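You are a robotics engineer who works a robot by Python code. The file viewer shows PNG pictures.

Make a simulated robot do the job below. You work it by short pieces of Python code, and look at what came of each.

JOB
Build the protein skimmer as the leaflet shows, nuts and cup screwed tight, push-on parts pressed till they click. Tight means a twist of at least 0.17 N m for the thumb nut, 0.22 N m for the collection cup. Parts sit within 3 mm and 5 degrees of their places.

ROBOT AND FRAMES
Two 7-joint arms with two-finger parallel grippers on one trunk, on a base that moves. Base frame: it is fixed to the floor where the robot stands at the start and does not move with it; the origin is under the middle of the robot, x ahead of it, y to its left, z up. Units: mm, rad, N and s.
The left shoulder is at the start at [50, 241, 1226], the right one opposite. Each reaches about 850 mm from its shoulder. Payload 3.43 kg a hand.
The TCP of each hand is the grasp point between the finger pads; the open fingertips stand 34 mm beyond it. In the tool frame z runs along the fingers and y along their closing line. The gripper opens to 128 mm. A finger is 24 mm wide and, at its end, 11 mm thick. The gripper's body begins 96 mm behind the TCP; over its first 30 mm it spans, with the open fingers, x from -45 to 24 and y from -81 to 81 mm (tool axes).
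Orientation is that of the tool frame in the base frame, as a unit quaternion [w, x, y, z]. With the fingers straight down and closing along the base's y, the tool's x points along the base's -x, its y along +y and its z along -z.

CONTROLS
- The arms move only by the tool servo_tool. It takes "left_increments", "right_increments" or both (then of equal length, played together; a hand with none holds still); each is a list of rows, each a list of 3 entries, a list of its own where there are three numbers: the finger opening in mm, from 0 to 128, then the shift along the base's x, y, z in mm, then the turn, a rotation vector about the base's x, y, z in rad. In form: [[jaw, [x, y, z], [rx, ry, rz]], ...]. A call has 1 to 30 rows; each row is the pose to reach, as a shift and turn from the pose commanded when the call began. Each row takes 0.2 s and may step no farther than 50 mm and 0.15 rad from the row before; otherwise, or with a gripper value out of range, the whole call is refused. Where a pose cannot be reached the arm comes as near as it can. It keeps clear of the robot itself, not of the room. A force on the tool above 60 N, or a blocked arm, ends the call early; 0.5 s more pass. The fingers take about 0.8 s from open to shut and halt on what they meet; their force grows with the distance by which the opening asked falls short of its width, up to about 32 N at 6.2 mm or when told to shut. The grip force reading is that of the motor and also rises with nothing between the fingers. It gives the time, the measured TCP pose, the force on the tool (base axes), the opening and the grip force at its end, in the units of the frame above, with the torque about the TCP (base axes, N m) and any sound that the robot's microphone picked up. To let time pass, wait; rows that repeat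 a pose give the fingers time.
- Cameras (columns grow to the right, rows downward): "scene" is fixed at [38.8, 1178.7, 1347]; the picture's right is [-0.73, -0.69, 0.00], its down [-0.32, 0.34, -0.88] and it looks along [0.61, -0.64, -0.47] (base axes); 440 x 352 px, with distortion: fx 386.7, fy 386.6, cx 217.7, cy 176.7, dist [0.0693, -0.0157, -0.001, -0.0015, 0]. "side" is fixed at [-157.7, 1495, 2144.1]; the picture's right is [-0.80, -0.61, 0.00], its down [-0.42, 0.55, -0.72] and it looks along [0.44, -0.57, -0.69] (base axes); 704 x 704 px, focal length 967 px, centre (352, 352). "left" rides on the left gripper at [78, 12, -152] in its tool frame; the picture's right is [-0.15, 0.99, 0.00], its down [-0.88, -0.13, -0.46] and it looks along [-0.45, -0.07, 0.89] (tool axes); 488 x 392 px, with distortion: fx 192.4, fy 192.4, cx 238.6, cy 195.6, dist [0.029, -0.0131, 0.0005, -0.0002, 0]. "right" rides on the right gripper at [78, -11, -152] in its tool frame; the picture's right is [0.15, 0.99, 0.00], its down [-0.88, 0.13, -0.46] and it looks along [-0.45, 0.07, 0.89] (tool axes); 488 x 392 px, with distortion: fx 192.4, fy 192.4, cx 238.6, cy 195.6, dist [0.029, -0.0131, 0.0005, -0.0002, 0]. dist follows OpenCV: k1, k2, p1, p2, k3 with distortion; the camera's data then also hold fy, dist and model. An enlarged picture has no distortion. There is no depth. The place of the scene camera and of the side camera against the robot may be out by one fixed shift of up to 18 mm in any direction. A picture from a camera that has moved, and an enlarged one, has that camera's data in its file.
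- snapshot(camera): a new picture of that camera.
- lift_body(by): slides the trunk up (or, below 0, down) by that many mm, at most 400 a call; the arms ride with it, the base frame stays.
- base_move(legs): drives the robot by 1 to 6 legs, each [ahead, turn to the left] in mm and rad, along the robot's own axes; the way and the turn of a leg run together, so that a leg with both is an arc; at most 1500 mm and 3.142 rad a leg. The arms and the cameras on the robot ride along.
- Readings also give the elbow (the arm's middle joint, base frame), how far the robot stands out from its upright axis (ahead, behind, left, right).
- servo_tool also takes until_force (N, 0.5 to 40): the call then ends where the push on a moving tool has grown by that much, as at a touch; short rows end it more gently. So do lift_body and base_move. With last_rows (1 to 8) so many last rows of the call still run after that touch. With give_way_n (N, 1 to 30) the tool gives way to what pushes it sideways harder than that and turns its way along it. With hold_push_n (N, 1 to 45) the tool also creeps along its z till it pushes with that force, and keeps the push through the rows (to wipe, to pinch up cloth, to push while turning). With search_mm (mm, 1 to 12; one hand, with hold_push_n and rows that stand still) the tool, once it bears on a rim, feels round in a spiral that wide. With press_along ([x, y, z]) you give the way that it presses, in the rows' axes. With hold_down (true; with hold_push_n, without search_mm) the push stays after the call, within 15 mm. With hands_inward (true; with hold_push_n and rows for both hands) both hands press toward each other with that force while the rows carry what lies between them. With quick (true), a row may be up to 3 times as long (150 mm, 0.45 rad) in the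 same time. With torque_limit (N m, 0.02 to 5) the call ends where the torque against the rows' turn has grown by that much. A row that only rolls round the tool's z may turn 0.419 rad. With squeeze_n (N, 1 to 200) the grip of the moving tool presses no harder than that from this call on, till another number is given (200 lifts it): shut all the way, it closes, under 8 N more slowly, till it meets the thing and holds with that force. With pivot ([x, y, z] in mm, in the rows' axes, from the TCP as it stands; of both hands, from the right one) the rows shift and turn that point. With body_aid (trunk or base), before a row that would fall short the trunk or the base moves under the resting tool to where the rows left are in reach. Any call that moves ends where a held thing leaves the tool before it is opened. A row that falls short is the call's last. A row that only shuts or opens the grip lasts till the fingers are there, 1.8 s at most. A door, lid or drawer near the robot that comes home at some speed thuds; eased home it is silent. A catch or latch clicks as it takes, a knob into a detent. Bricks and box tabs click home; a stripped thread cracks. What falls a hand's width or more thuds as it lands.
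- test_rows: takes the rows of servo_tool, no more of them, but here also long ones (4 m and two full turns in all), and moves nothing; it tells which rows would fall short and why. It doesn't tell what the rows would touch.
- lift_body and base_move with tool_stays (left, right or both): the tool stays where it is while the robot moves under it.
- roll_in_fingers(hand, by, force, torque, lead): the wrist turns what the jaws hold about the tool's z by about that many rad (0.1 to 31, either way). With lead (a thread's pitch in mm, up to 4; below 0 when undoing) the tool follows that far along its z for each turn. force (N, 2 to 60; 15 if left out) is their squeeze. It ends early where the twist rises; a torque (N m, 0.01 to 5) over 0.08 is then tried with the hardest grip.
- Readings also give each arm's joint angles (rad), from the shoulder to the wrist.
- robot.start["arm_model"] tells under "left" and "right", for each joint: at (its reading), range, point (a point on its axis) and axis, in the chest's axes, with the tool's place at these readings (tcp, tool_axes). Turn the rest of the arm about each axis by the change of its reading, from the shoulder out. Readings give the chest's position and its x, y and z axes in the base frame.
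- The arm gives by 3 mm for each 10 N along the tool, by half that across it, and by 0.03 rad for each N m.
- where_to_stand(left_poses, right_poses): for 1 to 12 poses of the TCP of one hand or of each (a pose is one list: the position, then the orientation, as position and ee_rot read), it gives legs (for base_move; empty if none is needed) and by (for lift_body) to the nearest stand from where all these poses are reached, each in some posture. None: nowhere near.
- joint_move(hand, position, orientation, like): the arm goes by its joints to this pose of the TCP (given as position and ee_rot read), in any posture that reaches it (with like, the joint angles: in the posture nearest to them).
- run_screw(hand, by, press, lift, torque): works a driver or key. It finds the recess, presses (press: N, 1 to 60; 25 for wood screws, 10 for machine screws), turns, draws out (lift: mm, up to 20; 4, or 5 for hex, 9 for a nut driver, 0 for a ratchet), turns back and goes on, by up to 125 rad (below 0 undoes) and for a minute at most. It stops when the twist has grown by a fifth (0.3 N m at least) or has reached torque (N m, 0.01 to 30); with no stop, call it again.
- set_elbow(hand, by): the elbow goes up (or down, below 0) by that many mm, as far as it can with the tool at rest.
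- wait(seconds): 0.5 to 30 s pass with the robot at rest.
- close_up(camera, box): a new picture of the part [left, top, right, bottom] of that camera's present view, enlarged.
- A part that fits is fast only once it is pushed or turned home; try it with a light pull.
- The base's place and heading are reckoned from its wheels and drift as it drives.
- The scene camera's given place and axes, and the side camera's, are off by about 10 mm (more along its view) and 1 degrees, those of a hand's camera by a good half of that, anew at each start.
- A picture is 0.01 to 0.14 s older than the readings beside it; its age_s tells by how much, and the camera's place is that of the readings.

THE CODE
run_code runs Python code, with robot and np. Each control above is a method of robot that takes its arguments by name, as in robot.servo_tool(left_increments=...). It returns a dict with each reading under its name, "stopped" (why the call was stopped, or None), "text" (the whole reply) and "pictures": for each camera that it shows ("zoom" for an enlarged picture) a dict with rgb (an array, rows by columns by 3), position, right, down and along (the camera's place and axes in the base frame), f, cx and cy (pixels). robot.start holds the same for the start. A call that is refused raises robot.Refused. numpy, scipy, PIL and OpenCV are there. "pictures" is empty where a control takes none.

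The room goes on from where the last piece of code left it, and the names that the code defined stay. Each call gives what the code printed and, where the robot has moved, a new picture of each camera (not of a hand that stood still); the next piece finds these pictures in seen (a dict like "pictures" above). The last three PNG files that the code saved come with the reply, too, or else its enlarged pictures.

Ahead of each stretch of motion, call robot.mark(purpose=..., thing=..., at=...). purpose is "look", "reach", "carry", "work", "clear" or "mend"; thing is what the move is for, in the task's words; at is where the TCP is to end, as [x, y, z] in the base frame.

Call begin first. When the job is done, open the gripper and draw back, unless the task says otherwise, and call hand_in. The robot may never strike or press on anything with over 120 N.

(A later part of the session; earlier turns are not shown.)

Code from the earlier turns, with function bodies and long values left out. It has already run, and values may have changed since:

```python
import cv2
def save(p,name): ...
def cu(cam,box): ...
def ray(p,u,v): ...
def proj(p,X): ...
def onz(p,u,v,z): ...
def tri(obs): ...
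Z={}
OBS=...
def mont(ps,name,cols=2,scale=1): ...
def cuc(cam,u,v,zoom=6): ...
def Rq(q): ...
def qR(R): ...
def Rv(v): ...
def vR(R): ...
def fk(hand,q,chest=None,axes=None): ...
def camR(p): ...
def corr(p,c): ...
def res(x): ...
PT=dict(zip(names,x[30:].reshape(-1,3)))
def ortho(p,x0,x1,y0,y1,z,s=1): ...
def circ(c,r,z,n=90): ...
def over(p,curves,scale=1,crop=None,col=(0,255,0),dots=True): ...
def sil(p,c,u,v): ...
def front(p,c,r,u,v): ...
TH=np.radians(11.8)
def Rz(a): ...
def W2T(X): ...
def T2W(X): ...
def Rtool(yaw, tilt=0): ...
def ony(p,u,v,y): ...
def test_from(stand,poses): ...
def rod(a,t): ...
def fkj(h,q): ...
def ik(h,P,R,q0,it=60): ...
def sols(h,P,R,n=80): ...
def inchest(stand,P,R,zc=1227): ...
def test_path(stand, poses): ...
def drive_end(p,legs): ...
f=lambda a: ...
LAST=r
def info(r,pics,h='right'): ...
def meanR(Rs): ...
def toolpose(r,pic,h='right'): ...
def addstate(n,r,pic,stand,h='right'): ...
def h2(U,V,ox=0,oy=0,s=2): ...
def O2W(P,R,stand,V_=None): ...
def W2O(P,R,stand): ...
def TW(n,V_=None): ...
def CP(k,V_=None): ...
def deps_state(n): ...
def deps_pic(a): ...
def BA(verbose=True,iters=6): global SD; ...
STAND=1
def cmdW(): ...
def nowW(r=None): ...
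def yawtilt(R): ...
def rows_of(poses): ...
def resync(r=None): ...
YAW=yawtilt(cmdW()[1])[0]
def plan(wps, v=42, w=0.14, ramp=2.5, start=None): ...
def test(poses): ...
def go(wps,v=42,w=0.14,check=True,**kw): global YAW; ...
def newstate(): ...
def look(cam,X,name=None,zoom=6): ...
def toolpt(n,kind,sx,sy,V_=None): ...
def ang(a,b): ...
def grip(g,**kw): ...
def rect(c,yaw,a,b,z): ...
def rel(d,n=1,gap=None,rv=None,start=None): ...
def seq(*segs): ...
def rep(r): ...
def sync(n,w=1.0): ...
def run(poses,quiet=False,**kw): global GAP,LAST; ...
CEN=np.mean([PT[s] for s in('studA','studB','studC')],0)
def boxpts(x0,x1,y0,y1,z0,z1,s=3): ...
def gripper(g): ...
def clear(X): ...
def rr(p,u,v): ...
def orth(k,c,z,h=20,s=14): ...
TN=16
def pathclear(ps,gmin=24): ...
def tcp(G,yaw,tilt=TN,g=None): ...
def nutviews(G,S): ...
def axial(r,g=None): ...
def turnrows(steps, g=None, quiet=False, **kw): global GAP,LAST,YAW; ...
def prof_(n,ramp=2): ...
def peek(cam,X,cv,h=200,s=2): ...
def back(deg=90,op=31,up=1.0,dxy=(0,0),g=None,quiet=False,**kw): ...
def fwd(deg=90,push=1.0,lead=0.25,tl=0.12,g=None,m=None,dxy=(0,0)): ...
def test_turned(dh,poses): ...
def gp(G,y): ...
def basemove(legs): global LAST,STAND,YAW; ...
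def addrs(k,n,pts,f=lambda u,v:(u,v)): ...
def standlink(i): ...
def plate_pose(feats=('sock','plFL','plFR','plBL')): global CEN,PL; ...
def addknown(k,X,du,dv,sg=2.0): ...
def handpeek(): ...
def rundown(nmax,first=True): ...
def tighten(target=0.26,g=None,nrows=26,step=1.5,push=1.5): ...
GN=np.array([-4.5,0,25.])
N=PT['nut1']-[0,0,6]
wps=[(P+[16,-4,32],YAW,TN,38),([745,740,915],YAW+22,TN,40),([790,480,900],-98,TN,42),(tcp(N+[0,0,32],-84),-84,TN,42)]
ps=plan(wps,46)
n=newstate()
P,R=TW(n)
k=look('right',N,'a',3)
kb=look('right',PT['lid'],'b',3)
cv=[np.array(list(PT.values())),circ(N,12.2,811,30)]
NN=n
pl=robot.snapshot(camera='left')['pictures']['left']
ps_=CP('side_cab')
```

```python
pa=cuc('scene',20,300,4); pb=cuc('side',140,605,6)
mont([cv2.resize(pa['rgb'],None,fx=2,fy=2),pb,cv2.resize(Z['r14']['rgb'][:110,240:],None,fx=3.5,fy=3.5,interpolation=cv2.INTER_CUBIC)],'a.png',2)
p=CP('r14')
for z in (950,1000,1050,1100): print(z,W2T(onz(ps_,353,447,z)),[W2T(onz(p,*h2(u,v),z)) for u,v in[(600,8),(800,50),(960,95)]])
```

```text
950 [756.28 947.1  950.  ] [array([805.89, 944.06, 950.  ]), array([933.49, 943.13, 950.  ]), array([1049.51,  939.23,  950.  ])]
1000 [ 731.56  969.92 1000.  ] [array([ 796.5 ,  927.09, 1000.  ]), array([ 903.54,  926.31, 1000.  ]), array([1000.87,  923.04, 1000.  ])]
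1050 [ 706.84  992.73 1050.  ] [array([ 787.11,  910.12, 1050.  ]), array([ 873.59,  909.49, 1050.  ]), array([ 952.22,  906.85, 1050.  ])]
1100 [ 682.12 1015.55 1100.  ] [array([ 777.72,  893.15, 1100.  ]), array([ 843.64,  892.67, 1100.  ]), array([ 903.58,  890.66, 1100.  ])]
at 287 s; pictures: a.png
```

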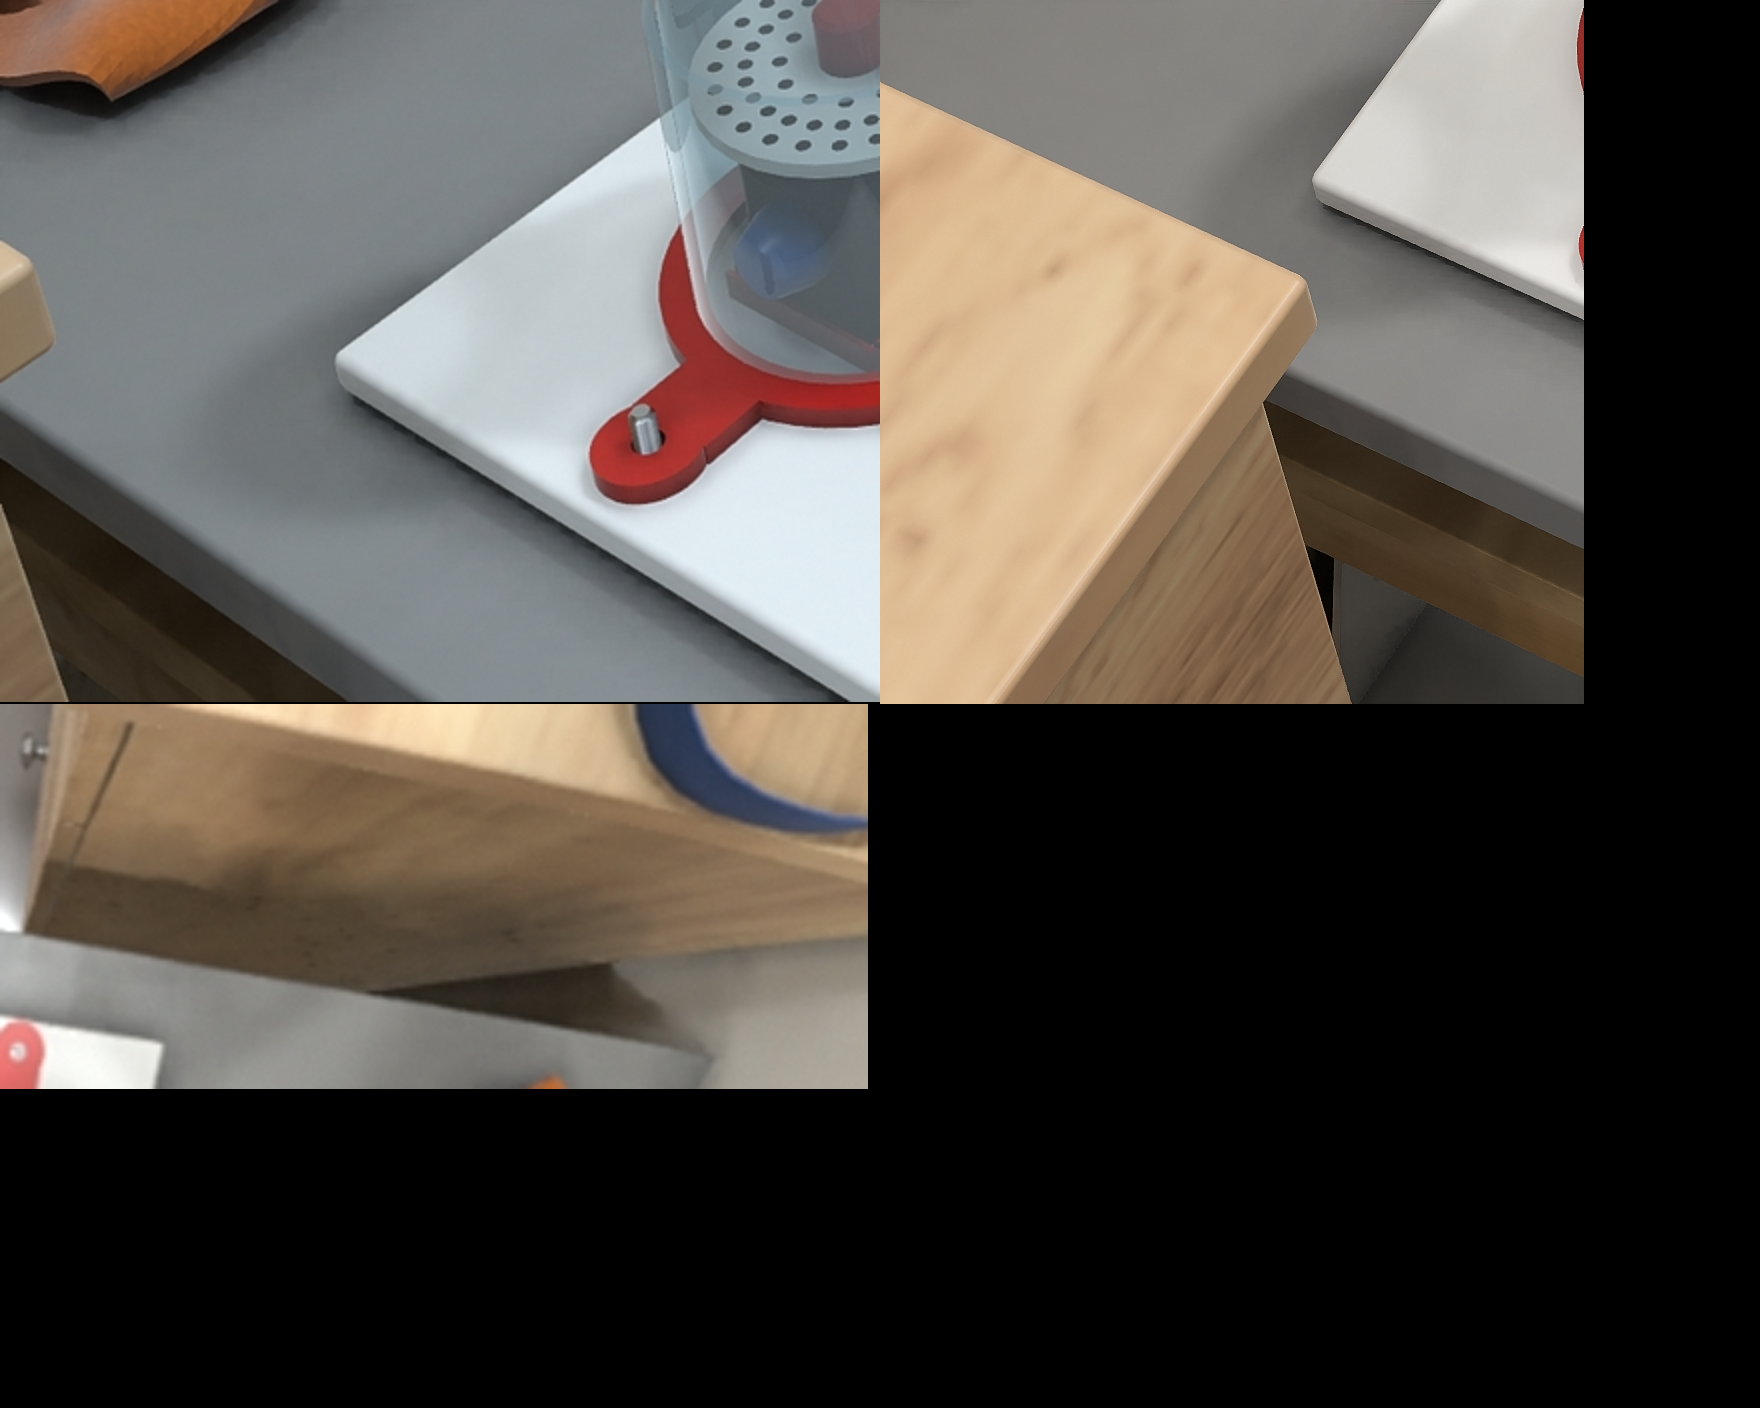

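```python
X,e=tri([(CP(pa),*h2(31,259)),(CP(pb),1305-880,278)]); CAB=W2T(X); print(CAB,e)
def tool_on_y(k,n,u,v,y):
    o,d=ray(CP(k),u,v); P,R=TW(n); o=R.T@(o-P); d=R.T@d; return o+d*(y-o[1])/d[1]
for q in [(700,171),(738,95),(672,57),(636,138)]: print([tool_on_y('scene_1g','r1',*h2(*q),y) for y in(0,-12)])
def cabclear(X):
    T=X@Rz(-TH).T; d=np.c_[CAB[0]-T[:,0],CAB[1]-2-T[:,1],T[:,2]-CAB[2]]
    return np.where((d<0).all(1),d.max(1),np.linalg.norm(np.maximum(d,0),axis=1)).min()
S=PL['studA'].copy(); Y0=ang(S,CEN)
for t,g in((16,[-4.5,0,25]),(14,[-4.5,0,26]),(13,[-4.5,0,26.5]),(12,[-4.5,0,26.5])):
    o=[]
    for ph in(45,30,15,0,-15,-30,-45):
        R=Rtool(Y0+ph,t); P=np.r_[S[:2],817]-R@g; f,b=gripper(31); o.append([clear(P+f@R.T),clear(P+b@R.T),cabclear(P+b@R.T)])
    print(t,np.array(o).T.round(1).tolist())
```

```text
[757.56 945.99 948.83] [np.float64(0.17372019200536679), np.float64(0.1737201920054146)]
[array([  87.34,    0.  , -155.82]), array([  90.73,  -12.  , -153.32])]
[array([  96.76,    0.  , -175.39]), array([ 100.37,  -12.  , -173.35])]
[array([  78.18,    0.  , -185.37]), array([  81.36,  -12.  , -183.56])]
[array([  69.24,    0.  , -164.93]), array([  72.21,  -12.  , -162.64])]
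16 [[4.7, 10.4, 16.9, 21.2, 16.9, 10.4, 4.7], [19.5, 27.3, 34.2, 36.6, 34.2, 27.3, 19.5], [15.1, 18.5, 28.1, 5.1, 5.1, 5.1, 5.1]]
14 [[5.1, 10.9, 17.3, 21.7, 17.3, 10.9, 5.1], [15.1, 22.6, 29.6, 32.0, 29.6, 22.6, 15.1], [18.8, 23.0, 30.5, 11.2, 11.2, 11.2, 11.2]]
13 [[5.3, 11.1, 17.6, 21.9, 17.6, 11.1, 5.3], [12.9, 20.2, 27.2, 29.7, 27.2, 20.2, 12.9], [20.6, 25.3, 31.7, 14.2, 14.2, 14.2, 14.2]]
12 [[5.4, 11.2, 17.7, 22.0, 17.7, 11.2, 5.4], [10.7, 17.8, 24.9, 27.3, 24.9, 17.8, 10.7], [22.4, 27.5, 32.6, 16.7, 16.7, 16.7, 16.7]]
at 287 s; pictures: none, as the robot has not moved
```

```python
TN=13; GN=np.array([-4.5,0,26.5])
def tcp(G,yaw,tilt=None,g=None): return np.array(G,float)-Rtool(yaw,TN if tilt is None else tilt)@(GN if g is None else g)
N=PT['nut1']-[0,0,6]; sync(NN,0.7)
go([(tcp(N,-84),-84,TN,34)],v=16,check=False)
grip(0)
n=newstate(); P,R=TW(n); print(P+R@GN,N,yawtilt(R),R.T@(N-P))
k=look('right',N,'a',5)
cv=[circ(N,12.2,811.2,30),circ(N,8.5,788.6,20)]
mont([over(CP(k),cv,2)],'a.png',1)
Gh=S+[0,0,18+15]
wps=[(tcp(N+[-3,4,45],-83),-83,TN,0),([600,690,915],-40,TN,0),(tcp([492,880,880],-12),-12,TN,0),(tcp([525,968,865],-24),-24,TN,0),(tcp(Gh+[-.5,1,0],Y0+45),Y0+45,TN,0)]
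ps=plan(wps,45); print(len(ps),pathclear(ps),[round(cabclear(P+gripper(24)[1]@R.T)) for g,P,R in ps[-6:]])
strk=[(0,tcp(S+[0,0,10],y),Rtool(y,TN)) for y in np.linspace(Y0+45,Y0-45,5)]
print(test(ps[1::2]+strk+strk[::-1]))
```

```text
t 287.9 P [798.8  395.24 831.96] ypr [-83.95  13.04  -0.07] dcmd [ 0.75 -0.22  0.49] F [-0.1, 0.4, 0.2] T [-0.01, 0.0, -0.05] gap 35.2 0.0 q [ 1.02  2.35 -2.23  1.76 -1.45  0.66 -0.75] elbz 1322.5 chz 1221.3 | []
t 288.7 P [798.8  395.29 831.96] ypr [-84.01  13.08  -0.02] dcmd [ 0.75 -0.17  0.49] F [0.2, -0.7, 0.5] T [-0.01, -0.03, 0.03] gap 23.3 32.2 q [ 1.02  2.35 -2.23  1.76 -1.45  0.66 -0.75] elbz 1322.5 chz 1221.3 | []
[799.86 384.98 807.32] [799.14 385.16 806.66] (np.float64(-84.0), np.float64(13.09), np.float64(0.01)) [-4.1  -0.7  27.08]
20 [999, 999, 999, 999, 999, 999, 999, 155.2, 136.2, 101.1, 65.7, 46.0, 34.4, 38.9, 36.4, 39.0, 38.8, 32.9, 15.2, 8.3] [166, 128, 88, 52, 25, 24]
every row is in reach
at 289 s; pictures: scene, right, side, a.png
```

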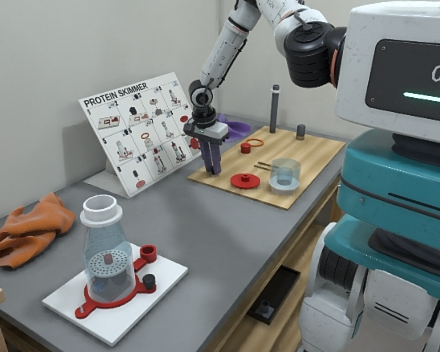

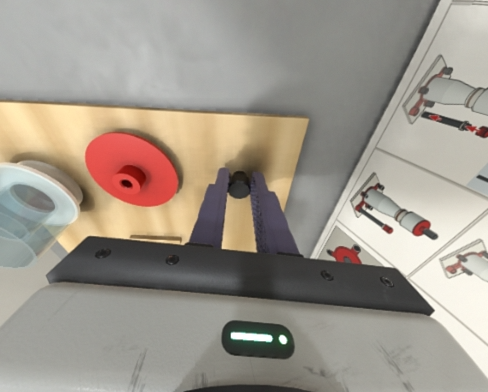

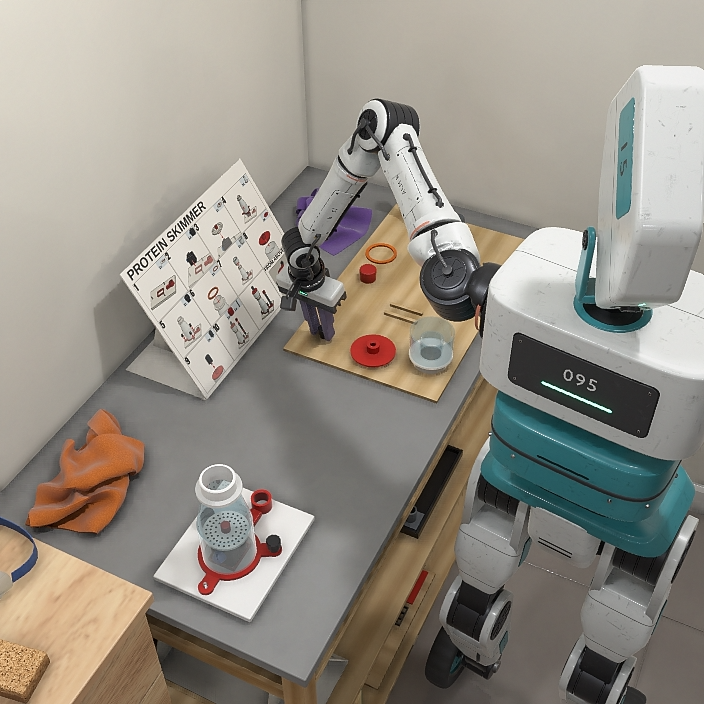

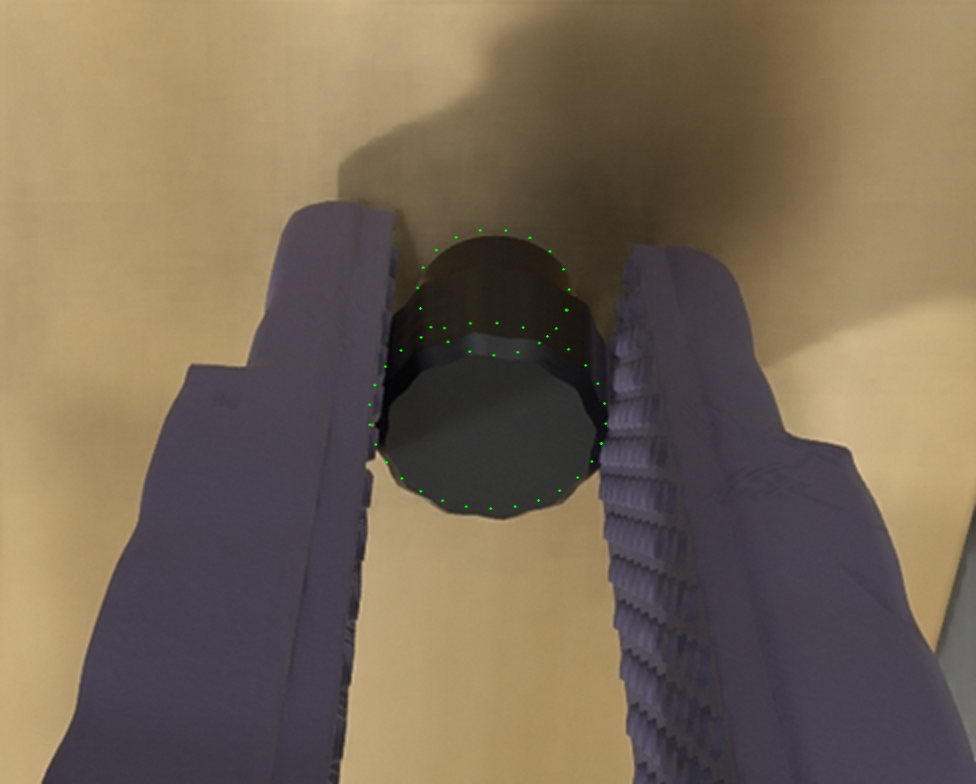

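```python
GN=np.array([-4.8,0,26.7]); sync(n,0.5)
robot.mark(purpose='carry',thing='thumb nut',at=tcp(S+[0,0,12],Y0+45).tolist())
Gh=S+[0,0,18+8]
wps=[(tcp(N+[-3,4,45],-83),-83,TN,0),([600,690,915],-40,TN,0),(tcp([492,880,880],-12),-12,TN,0),(tcp([525,968,862],-24),-24,TN,0),(tcp(Gh+[-.5,.5,0],Y0+45),Y0+45,TN,0)]
go(wps,v=40)
n=newstate(); P,R=TW(n); G=P+R@GN; print(G,S,yawtilt(R),cmdW()[0]+cmdW()[1]@GN)
k,k1,k2=nutviews(G,S)
```

```text
t 293.6 P [562.76 974.39 862.53] ypr [-32.91  13.11  -0.07] dcmd [-0.68 -0.96  2.06] F [0.3, 0.1, 0.0] T [-0.01, 0.0, 0.02] gap 23.3 32.0 q [ 0.95  0.89 -1.02  1.36 -2.06  1.73 -0.56] elbz 1106.9 chz 1223.8 | []
[571.47 968.15 837.85] [572.9  969.04 809.54] (np.float64(-32.9), np.float64(13.1), np.float64(-0.04)) [572.4  969.54 835.54]
at 294 s; pictures: scene, right, side, a.png
```

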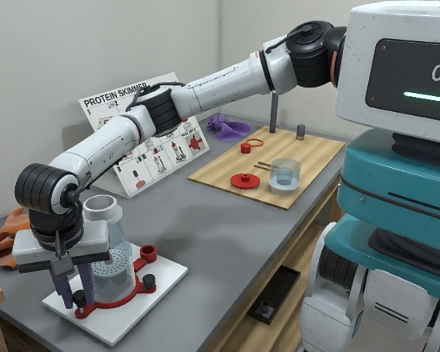

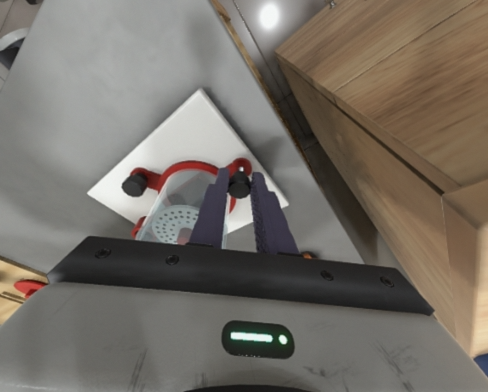

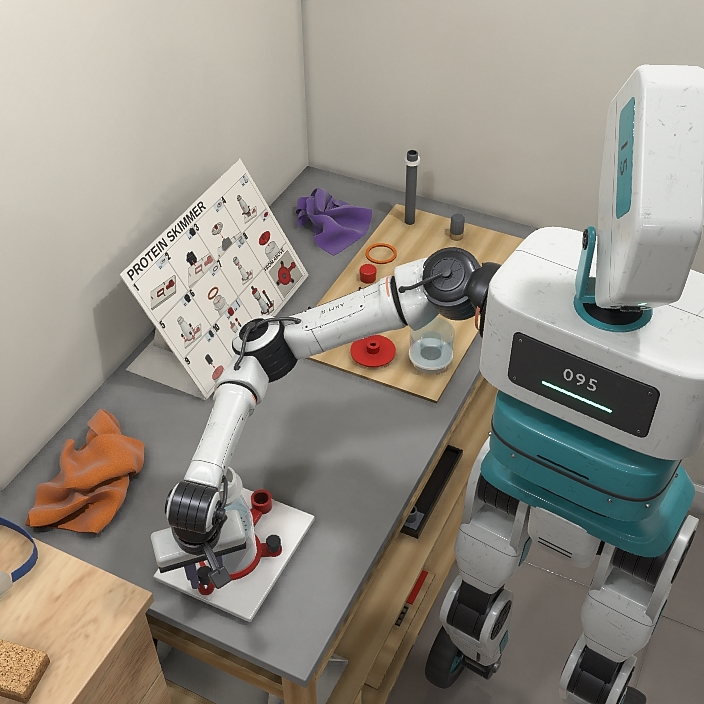

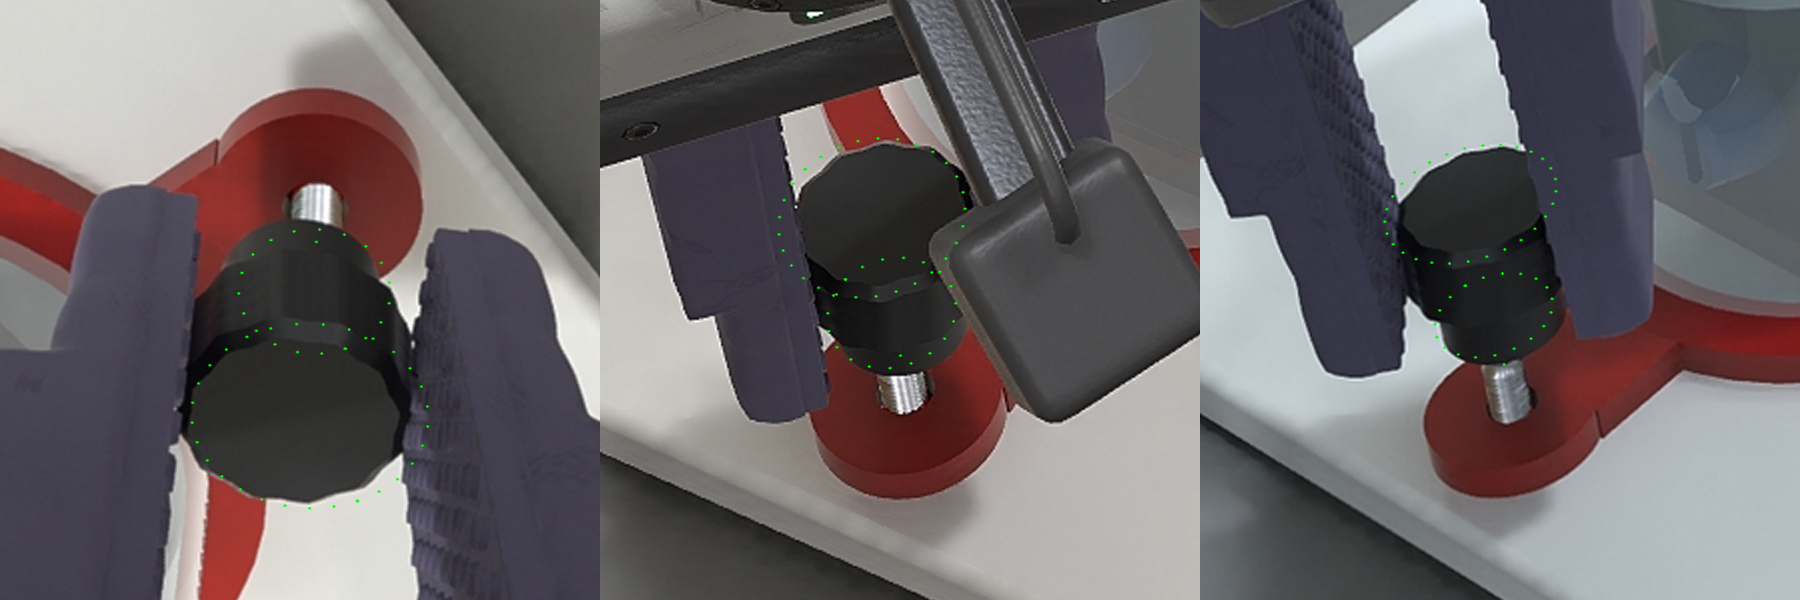

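```python
r=run(seq(([1.4,0.6,-6],1),([0,0,-14],8)),until_force=4)
n=newstate(); P,R=TW(n); G=P+R@GN; print(G,G[2]-18,S,yawtilt(R),cmdW()[0]+cmdW()[1]@GN)
k,k1,k2=nutviews(G,S)
```

```text
t 295.5 P [565.18 975.54 847.3 ] ypr [-32.93  13.19  -0.13] dcmd [ 0.34 -0.41  0.  ] F [-0.4, 0.4, 0.1] T [0.02, 0.0, 0.03] gap 23.3 31.9 q [ 0.94  0.88 -1.03  1.33 -2.07  1.69 -0.57] elbz 1106.3 chz 1223.7 | ["stopped in row 7 (right hand): the force on the tool changed by as much as was asked; the commanded pose now lies on the row's line, as far along as the tool got"]
[573.82 969.56 822.58] 804.5756543415733 [572.9  969.04 809.54] (np.float64(-32.9), np.float64(13.16), np.float64(-0.09)) [573.8  970.14 822.36]
at 295 s; pictures: scene, right, side, a.png
```

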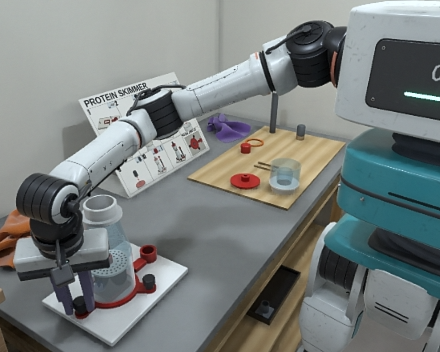

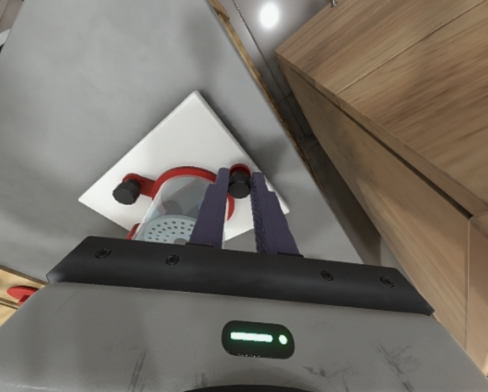

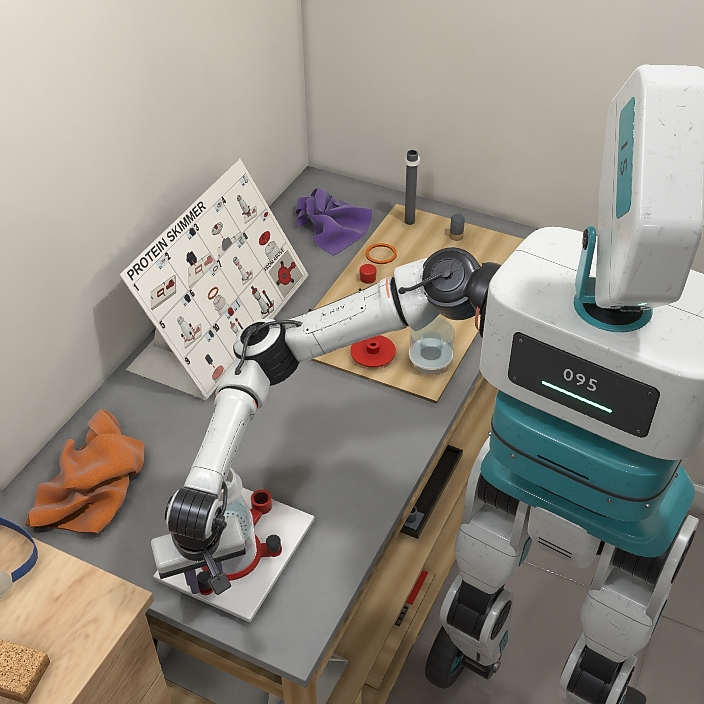

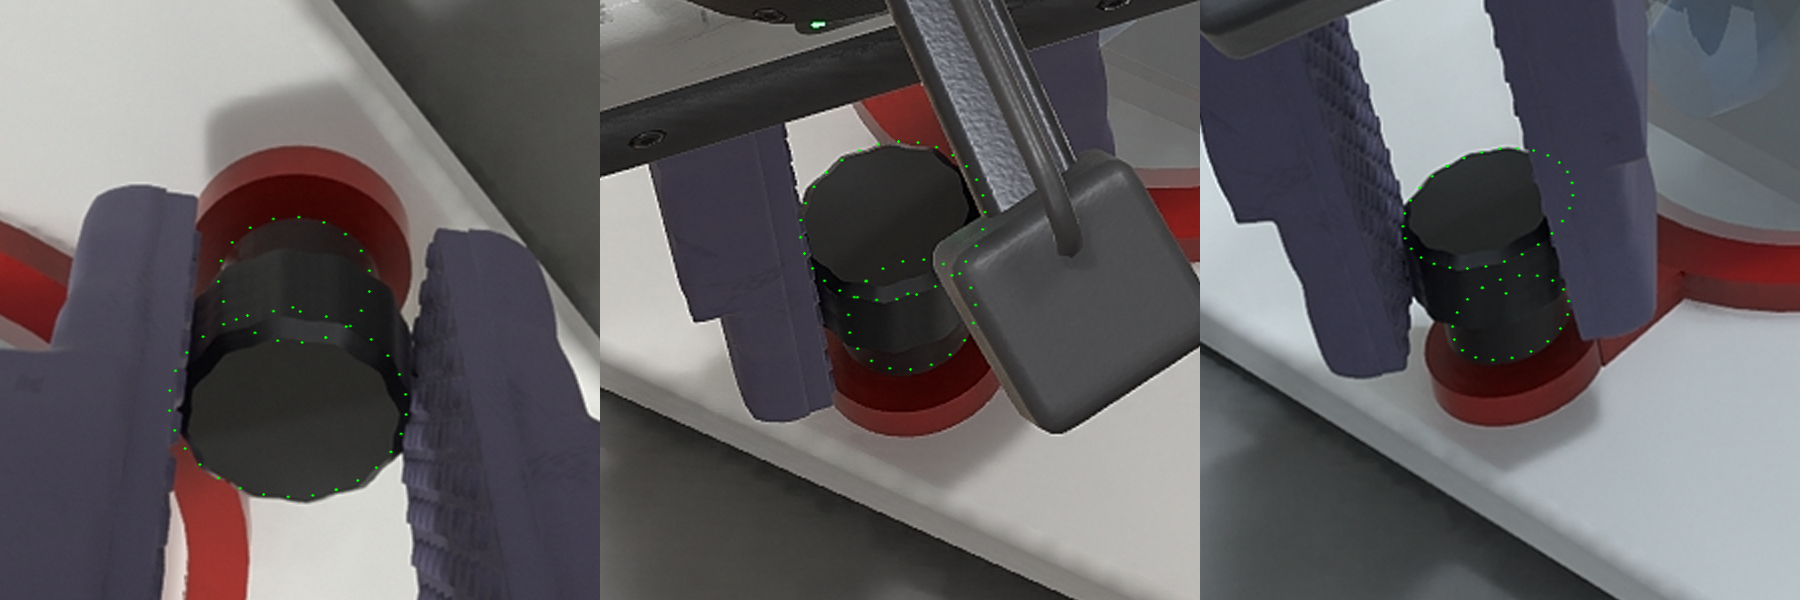

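```python
robot.mark(purpose='work',thing='thumb nut',at=tcp(S+[0,0,9],Y0).tolist())
def armclear(r):
    P,R,J,Pp=fkj('right',r['right_joint angles']); A=np.array(r['chest axes']).T
    W=[O2W(A@p+r['chest position'],np.eye(3),STAND)[0] for p in (Pp[3],Pp[5])]
    return clear(np.linspace(W[0],W[1],30))-45
r=fwd(push=1.4,tl=0.2); rep(r); print(armclear(r))
P,R=nowW(); print(cabclear(P+gripper(24)[1]@R.T))
pa=cuc('scene',60,250,2.5); mont([pa],'a.png',1,2)
```

```text
t 298.2 turned -90.0 G [574.26 970.38 822.86] Gcmd [573.8  970.14 820.71] ypr [-123.24   13.18   -0.08] F [1.6, -3.2, 1.7] T [0.18 0.06 0.01] gap 23.3 32.0 []
t 298.2 P [580.18 979.36 847.76] ypr [-123.24   13.18   -0.08] dcmd [0.57 0.27 2.11] F [1.6, -3.2, 1.7] T [0.09, 0.03, 0.04] gap 23.3 32.0 q [ 0.88  0.85 -0.79  1.04 -1.91  1.71  0.69] elbz 1095.8 chz 1223.8 | []
47.377084016934205
19.79758706496284
at 298 s; pictures: scene, right, side, a.png
```

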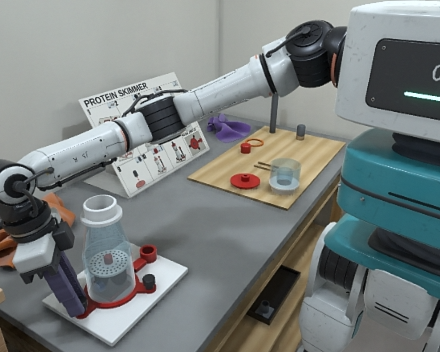

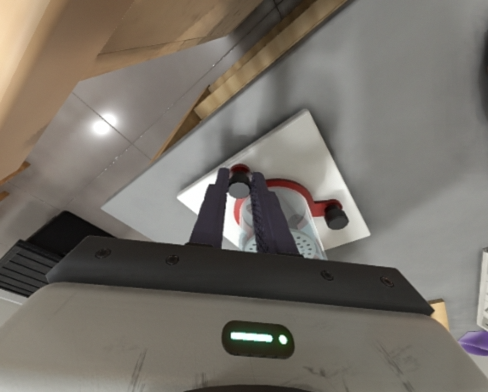

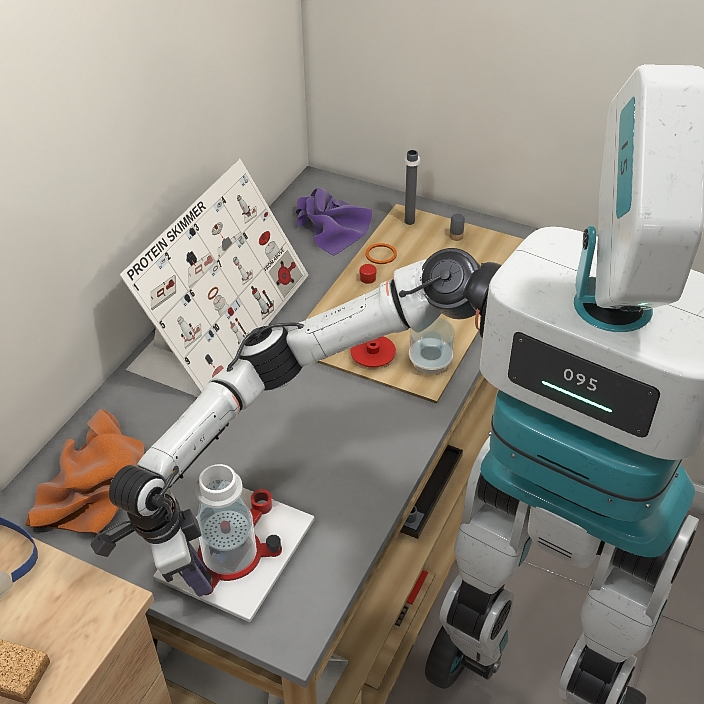

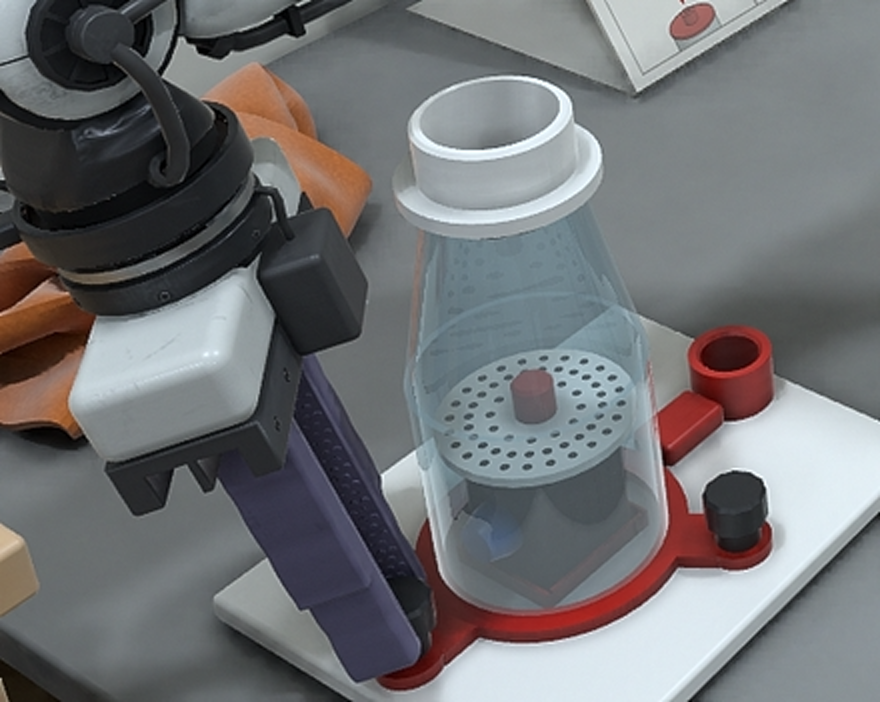

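```python
ims=[]
for i in range(13):
    F=np.array(LAST['right_ft_force'][:2]); d=np.clip(0.08*F,-.3,.3)*(np.linalg.norm(F)>2)
    r=back(dxy=d,squeeze_n=13,up=0.7 if i==0 else 1.0)
    if r['stopped'] or armclear(r)<20: print('halt',armclear(r)); break
    ims.append(peek('scene',S+[0,0,5],[circ(S,8.5,800.4,20)],190,2.5))
    r=fwd()
    if r['stopped'] or axial(r)[2]>0.13 or np.linalg.norm(r['right_ft_force'][:2])>6 or armclear(r)<20: break
print('strokes',i+2,armclear(r)); mont(ims,'a.png',5)
```

```text
t 303.0 turned 90.0 G [573.93 969.79 822.44] Gcmd [573.93 969.88 821.41] ypr [-33.24  12.97   0.06] F [0.3, -0.5, 0.1] T [ 0.01  0.04 -0.02] gap 24.0 11.1 []
t 306.0 turned -90.0 G [574.38 970.29 822.1 ] Gcmd [573.93 969.88 820.16] ypr [-123.46   13.16    0.11] F [-0.3, -3.6, 2.6] T [-0.08  0.09 -0.01] gap 24.0 11.1 []
t 310.5 turned 90.0 G [574.06 969.77 821.59] Gcmd [573.9  969.59 821.16] ypr [-33.18  13.16  -0.15] F [-0.3, -0.9, 0.2] T [ 0.02  0.02 -0.01] gap 24.0 11.3 []
t 313.2 turned -90.0 G [574.23 969.81 821.58] Gcmd [573.9  969.59 819.91] ypr [-123.22   13.03   -0.16] F [-2.6, 0.0, 0.4] T [ 0.02 -0.08  0.05] gap 24.0 11.1 []
t 317.4 turned 90.0 G [573.8  969.66 821.48] Gcmd [573.7  969.59 820.91] ypr [-33.17  12.93  -0.1 ] F [0.9, -1.0, 0.1] T [0.1  0.01 0.  ] gap 24.0 11.0 []
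t 320.2 turned -90.0 G [574.65 969.74 820.96] Gcmd [573.7  969.59 819.66] ypr [-123.45   12.96   -0.03] F [-0.1, -0.7, 3.2] T [ 0.06 -0.05 -0.  ] gap 24.0 11.4 []
t 324.5 turned 90.0 G [574.5  969.72 820.83] Gcmd [573.7  969.59 820.66] ypr [-33.    12.79   0.27] F [-2.0, 1.5, 0.0] T [-0.03 -0.03 -0.02] gap 24.0 10.9 []
t 327.4 turned -90.0 G [574.85 969.84 820.53] Gcmd [573.7  969.59 819.41] ypr [-123.25   13.13    0.06] F [0.7, 0.1, 3.0] T [0.05 0.02 0.  ] gap 24.0 10.9 []
t 331.9 turned 90.0 G [573.26 970.55 820.05] Gcmd [573.7  969.59 820.41] ypr [-33.29  13.05  -0.2 ] F [0.4, 0.1, -1.2] T [ 0.03 -0.02 -0.  ] gap 24.0 12.3 []
t 334.7 turned -90.0 G [574.51 970.41 821.08] Gcmd [573.7  969.59 819.16] ypr [-123.34   13.14   -0.13] F [1.1, -1.6, 2.6] T [ 0.08 -0.01  0.04] gap 24.0 11.7 []
t 338.8 turned 90.0 G [574.74 969.59 820.24] Gcmd [573.7  969.59 820.16] ypr [-33.17  13.02  -0.2 ] F [-2.0, -1.1, -0.2] T [ 0.04 -0.03  0.  ] gap 24.0 11.2 []
t 341.7 turned -90.0 G [574.83 969.9  819.51] Gcmd [573.7  969.59 818.91] ypr [-123.17   13.1     0.14] F [1.1, -1.4, 2.7] T [0.06 0.03 0.02] gap 24.0 11.5 []
t 346.0 turned 90.0 G [574.45 970.03 819.38] Gcmd [573.7  969.59 819.91] ypr [-33.12  13.13  -0.12] F [0.3, -0.6, 0.0] T [ 0.01 -0.03 -0.02] gap 24.0 11.0 []
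t 348.9 turned -90.0 G [573.31 969.9  819.08] Gcmd [573.7  969.59 818.66] ypr [-123.65   12.76   -0.16] F [3.0, 0.5, 2.4] T [-0.05 -0.02  0.04] gap 24.0 11.2 []
t 353.4 turned 90.0 G [573.24 971.06 819.87] Gcmd [573.94 969.63 819.66] ypr [-33.17  13.08   0.07] F [0.0, -0.2, -0.1] T [ 0.02 -0.01 -0.01] gap 24.0 11.4 []
t 356.1 turned -90.0 G [574.71 969.57 819.26] Gcmd [573.94 969.63 818.41] ypr [-123.08   12.76   -0.03] F [-0.7, 2.7, 2.6] T [-0.03 -0.07  0.04] gap 24.0 11.6 []
t 360.7 turned 90.0 G [574.47 969.43 819.55] Gcmd [573.88 969.85 819.41] ypr [-32.97  12.94  -0.03] F [0.4, -0.3, -0.9] T [-0.01  0.03  0.  ] gap 24.0 11.0 []
t 363.5 turned -90.0 G [573.64 969.44 818.98] Gcmd [573.88 969.85 818.16] ypr [-123.46   13.3     0.04] F [0.3, -2.8, 2.1] T [ 0.03 -0.05  0.01] gap 24.0 11.6 []
t 367.8 turned 90.0 G [575.08 969.59 819.57] Gcmd [573.9  969.62 819.16] ypr [-33.06  12.94  -0.06] F [0.1, -0.1, -0.1] T [ 0.   -0.01  0.02] gap 24.0 11.7 []
t 370.5 turned -90.0 G [574.35 969.6  818.76] Gcmd [573.9  969.62 817.91] ypr [-123.     13.16   -0.08] F [0.2, 1.5, 2.4] T [-0.05 -0.02  0.02] gap 24.0 11.3 []
t 375.1 turned 90.0 G [574.59 969.8  818.41] Gcmd [573.9  969.62 818.91] ypr [-33.    13.04  -0.14] F [-0.2, -0.4, 0.4] T [0.   0.03 0.  ] gap 24.0 10.8 []
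t 377.8 turned -90.0 G [574.69 969.51 817.52] Gcmd [573.9  969.62 817.66] ypr [-122.9    13.     -0.19] F [0.1, 0.2, 1.0] T [-0.03  0.09  0.06] gap 24.0 10.6 []
t 382.4 turned 90.0 G [574.49 969.24 818.69] Gcmd [573.9  969.62 818.66] ypr [-33.02  12.93   0.01] F [-0.1, -0.7, 0.9] T [ 0.02  0.04 -0.  ] gap 24.0 11.8 []
t 383.9 turned -17.9 G [574.73 969.59 818.2 ] Gcmd [573.9  969.62 817.6 ] ypr [-50.93  13.23   0.12] F [0.2, 0.8, 1.0] T [ 0.03 -0.01 -0.1 ] gap 23.4 12.4 ['stopped in row 4 (right hand): the torque grew by the amount asked; the commanded pose is now the measured one']
strokes 13 46.90507636277988
at 384 s; pictures: scene, right, side, a.png
```

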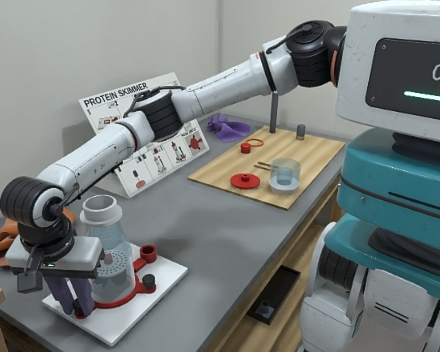

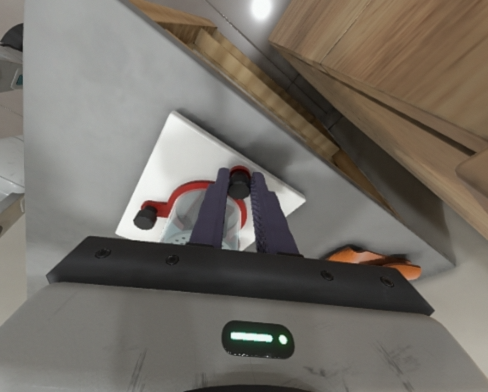

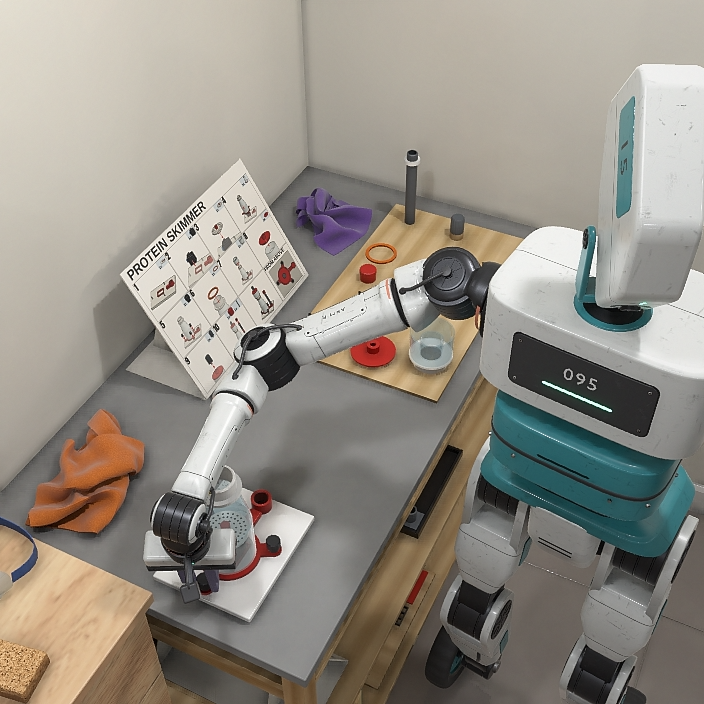

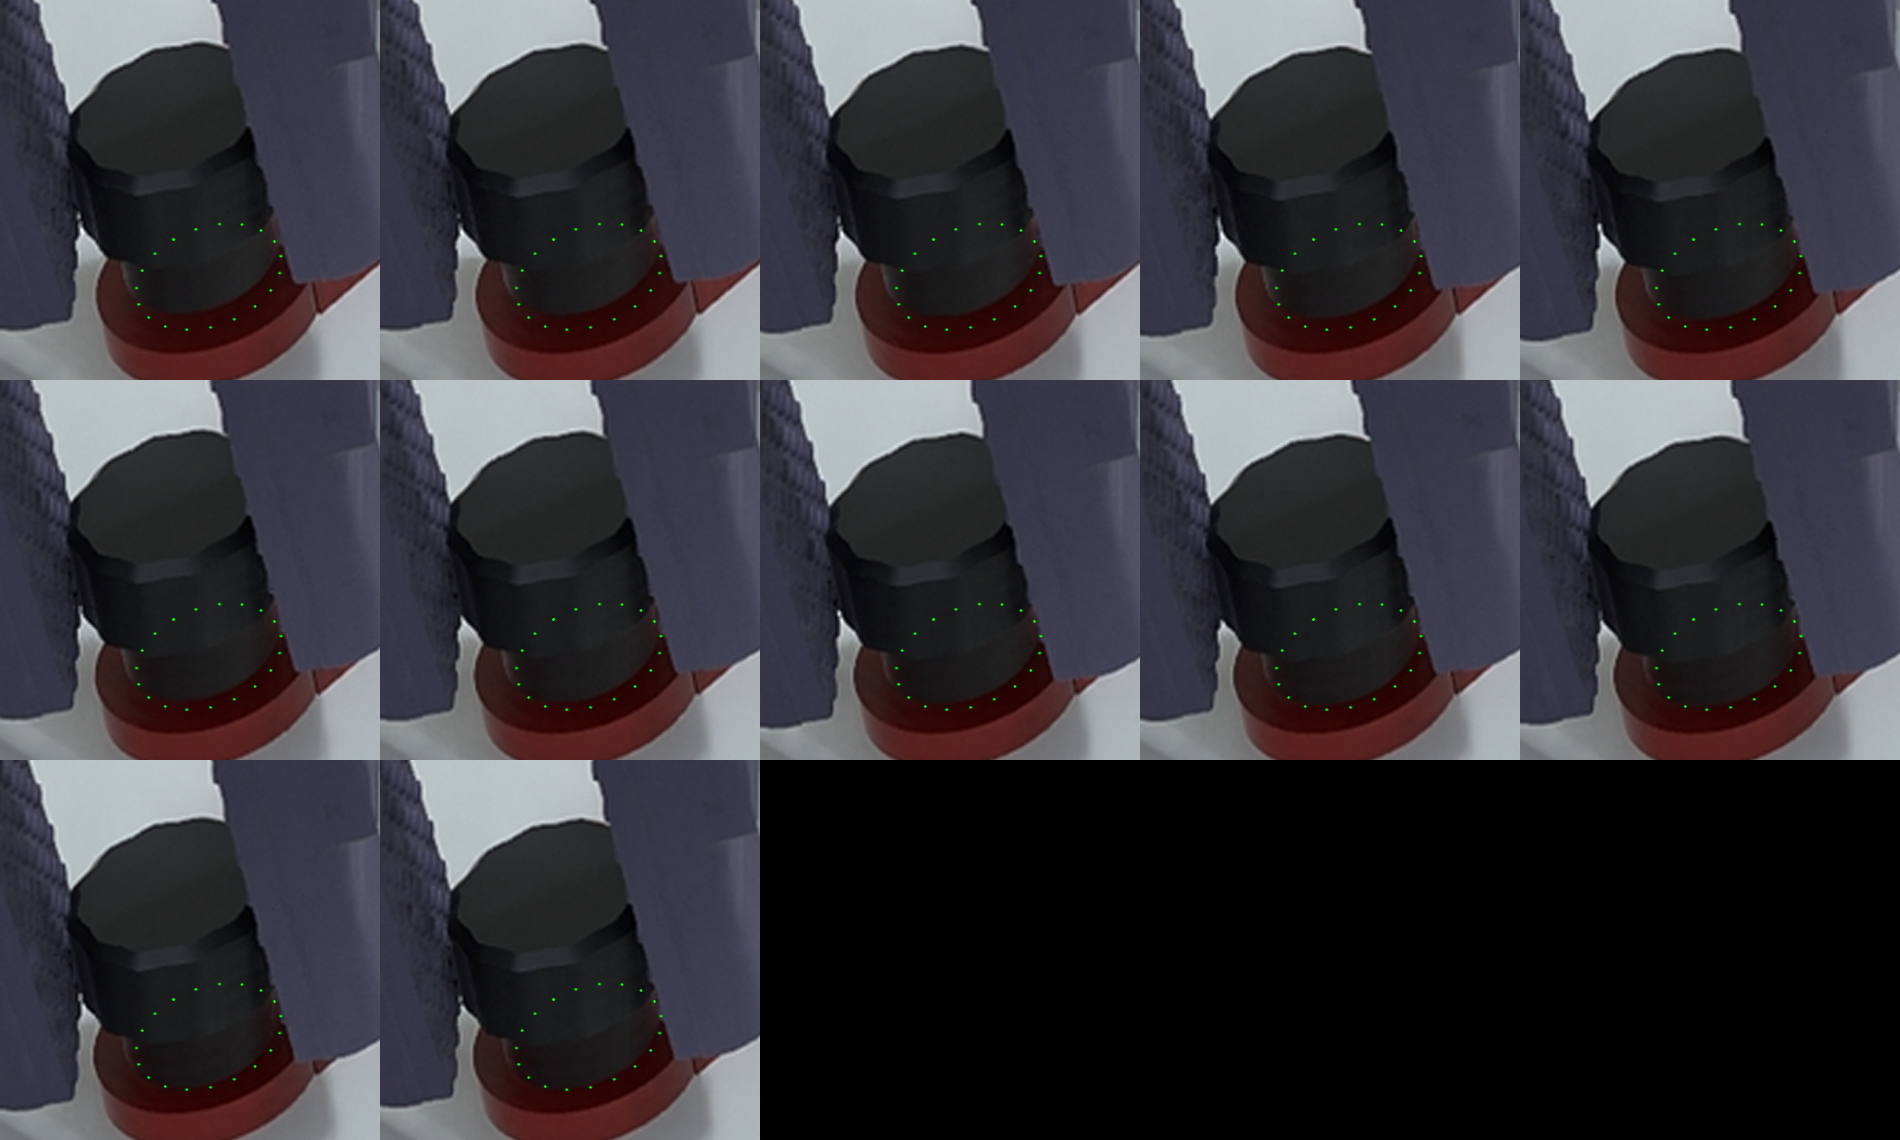

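```python
tighten()
print(YAW)
```

```text
t 384.4 turned 0.0 G [574.73 969.59 818.2 ] Gcmd [574.73 969.59 818.2 ] ypr [-50.93  13.23   0.12] F [0.4, -0.4, 0.7] T [ 0.01 -0.06  0.02] gap 23.2 30.5 []
t 389.1 turned -12.3 G [574.4  970.39 817.94] Gcmd [574.73 969.59 816.7 ] ypr [-63.28  13.24   0.06] F [-0.8, 0.3, 0.8] T [ 0.08 -0.24 -0.21] gap 23.2 30.2 ['stopped in row 10 (right hand): the torque grew by the amount asked; the commanded pose is now the measured one']
t 389.7 turned -2.0 G [574.53 970.28 817.83] Gcmd [574.4  970.39 816.94] ypr [-64.15  13.3    0.08] F [0.2, -1.1, 5.4] T [0.09 0.01 0.28] gap 23.2 30.0 []
-65.27622739537131
at 390 s; pictures: scene, right, side
```

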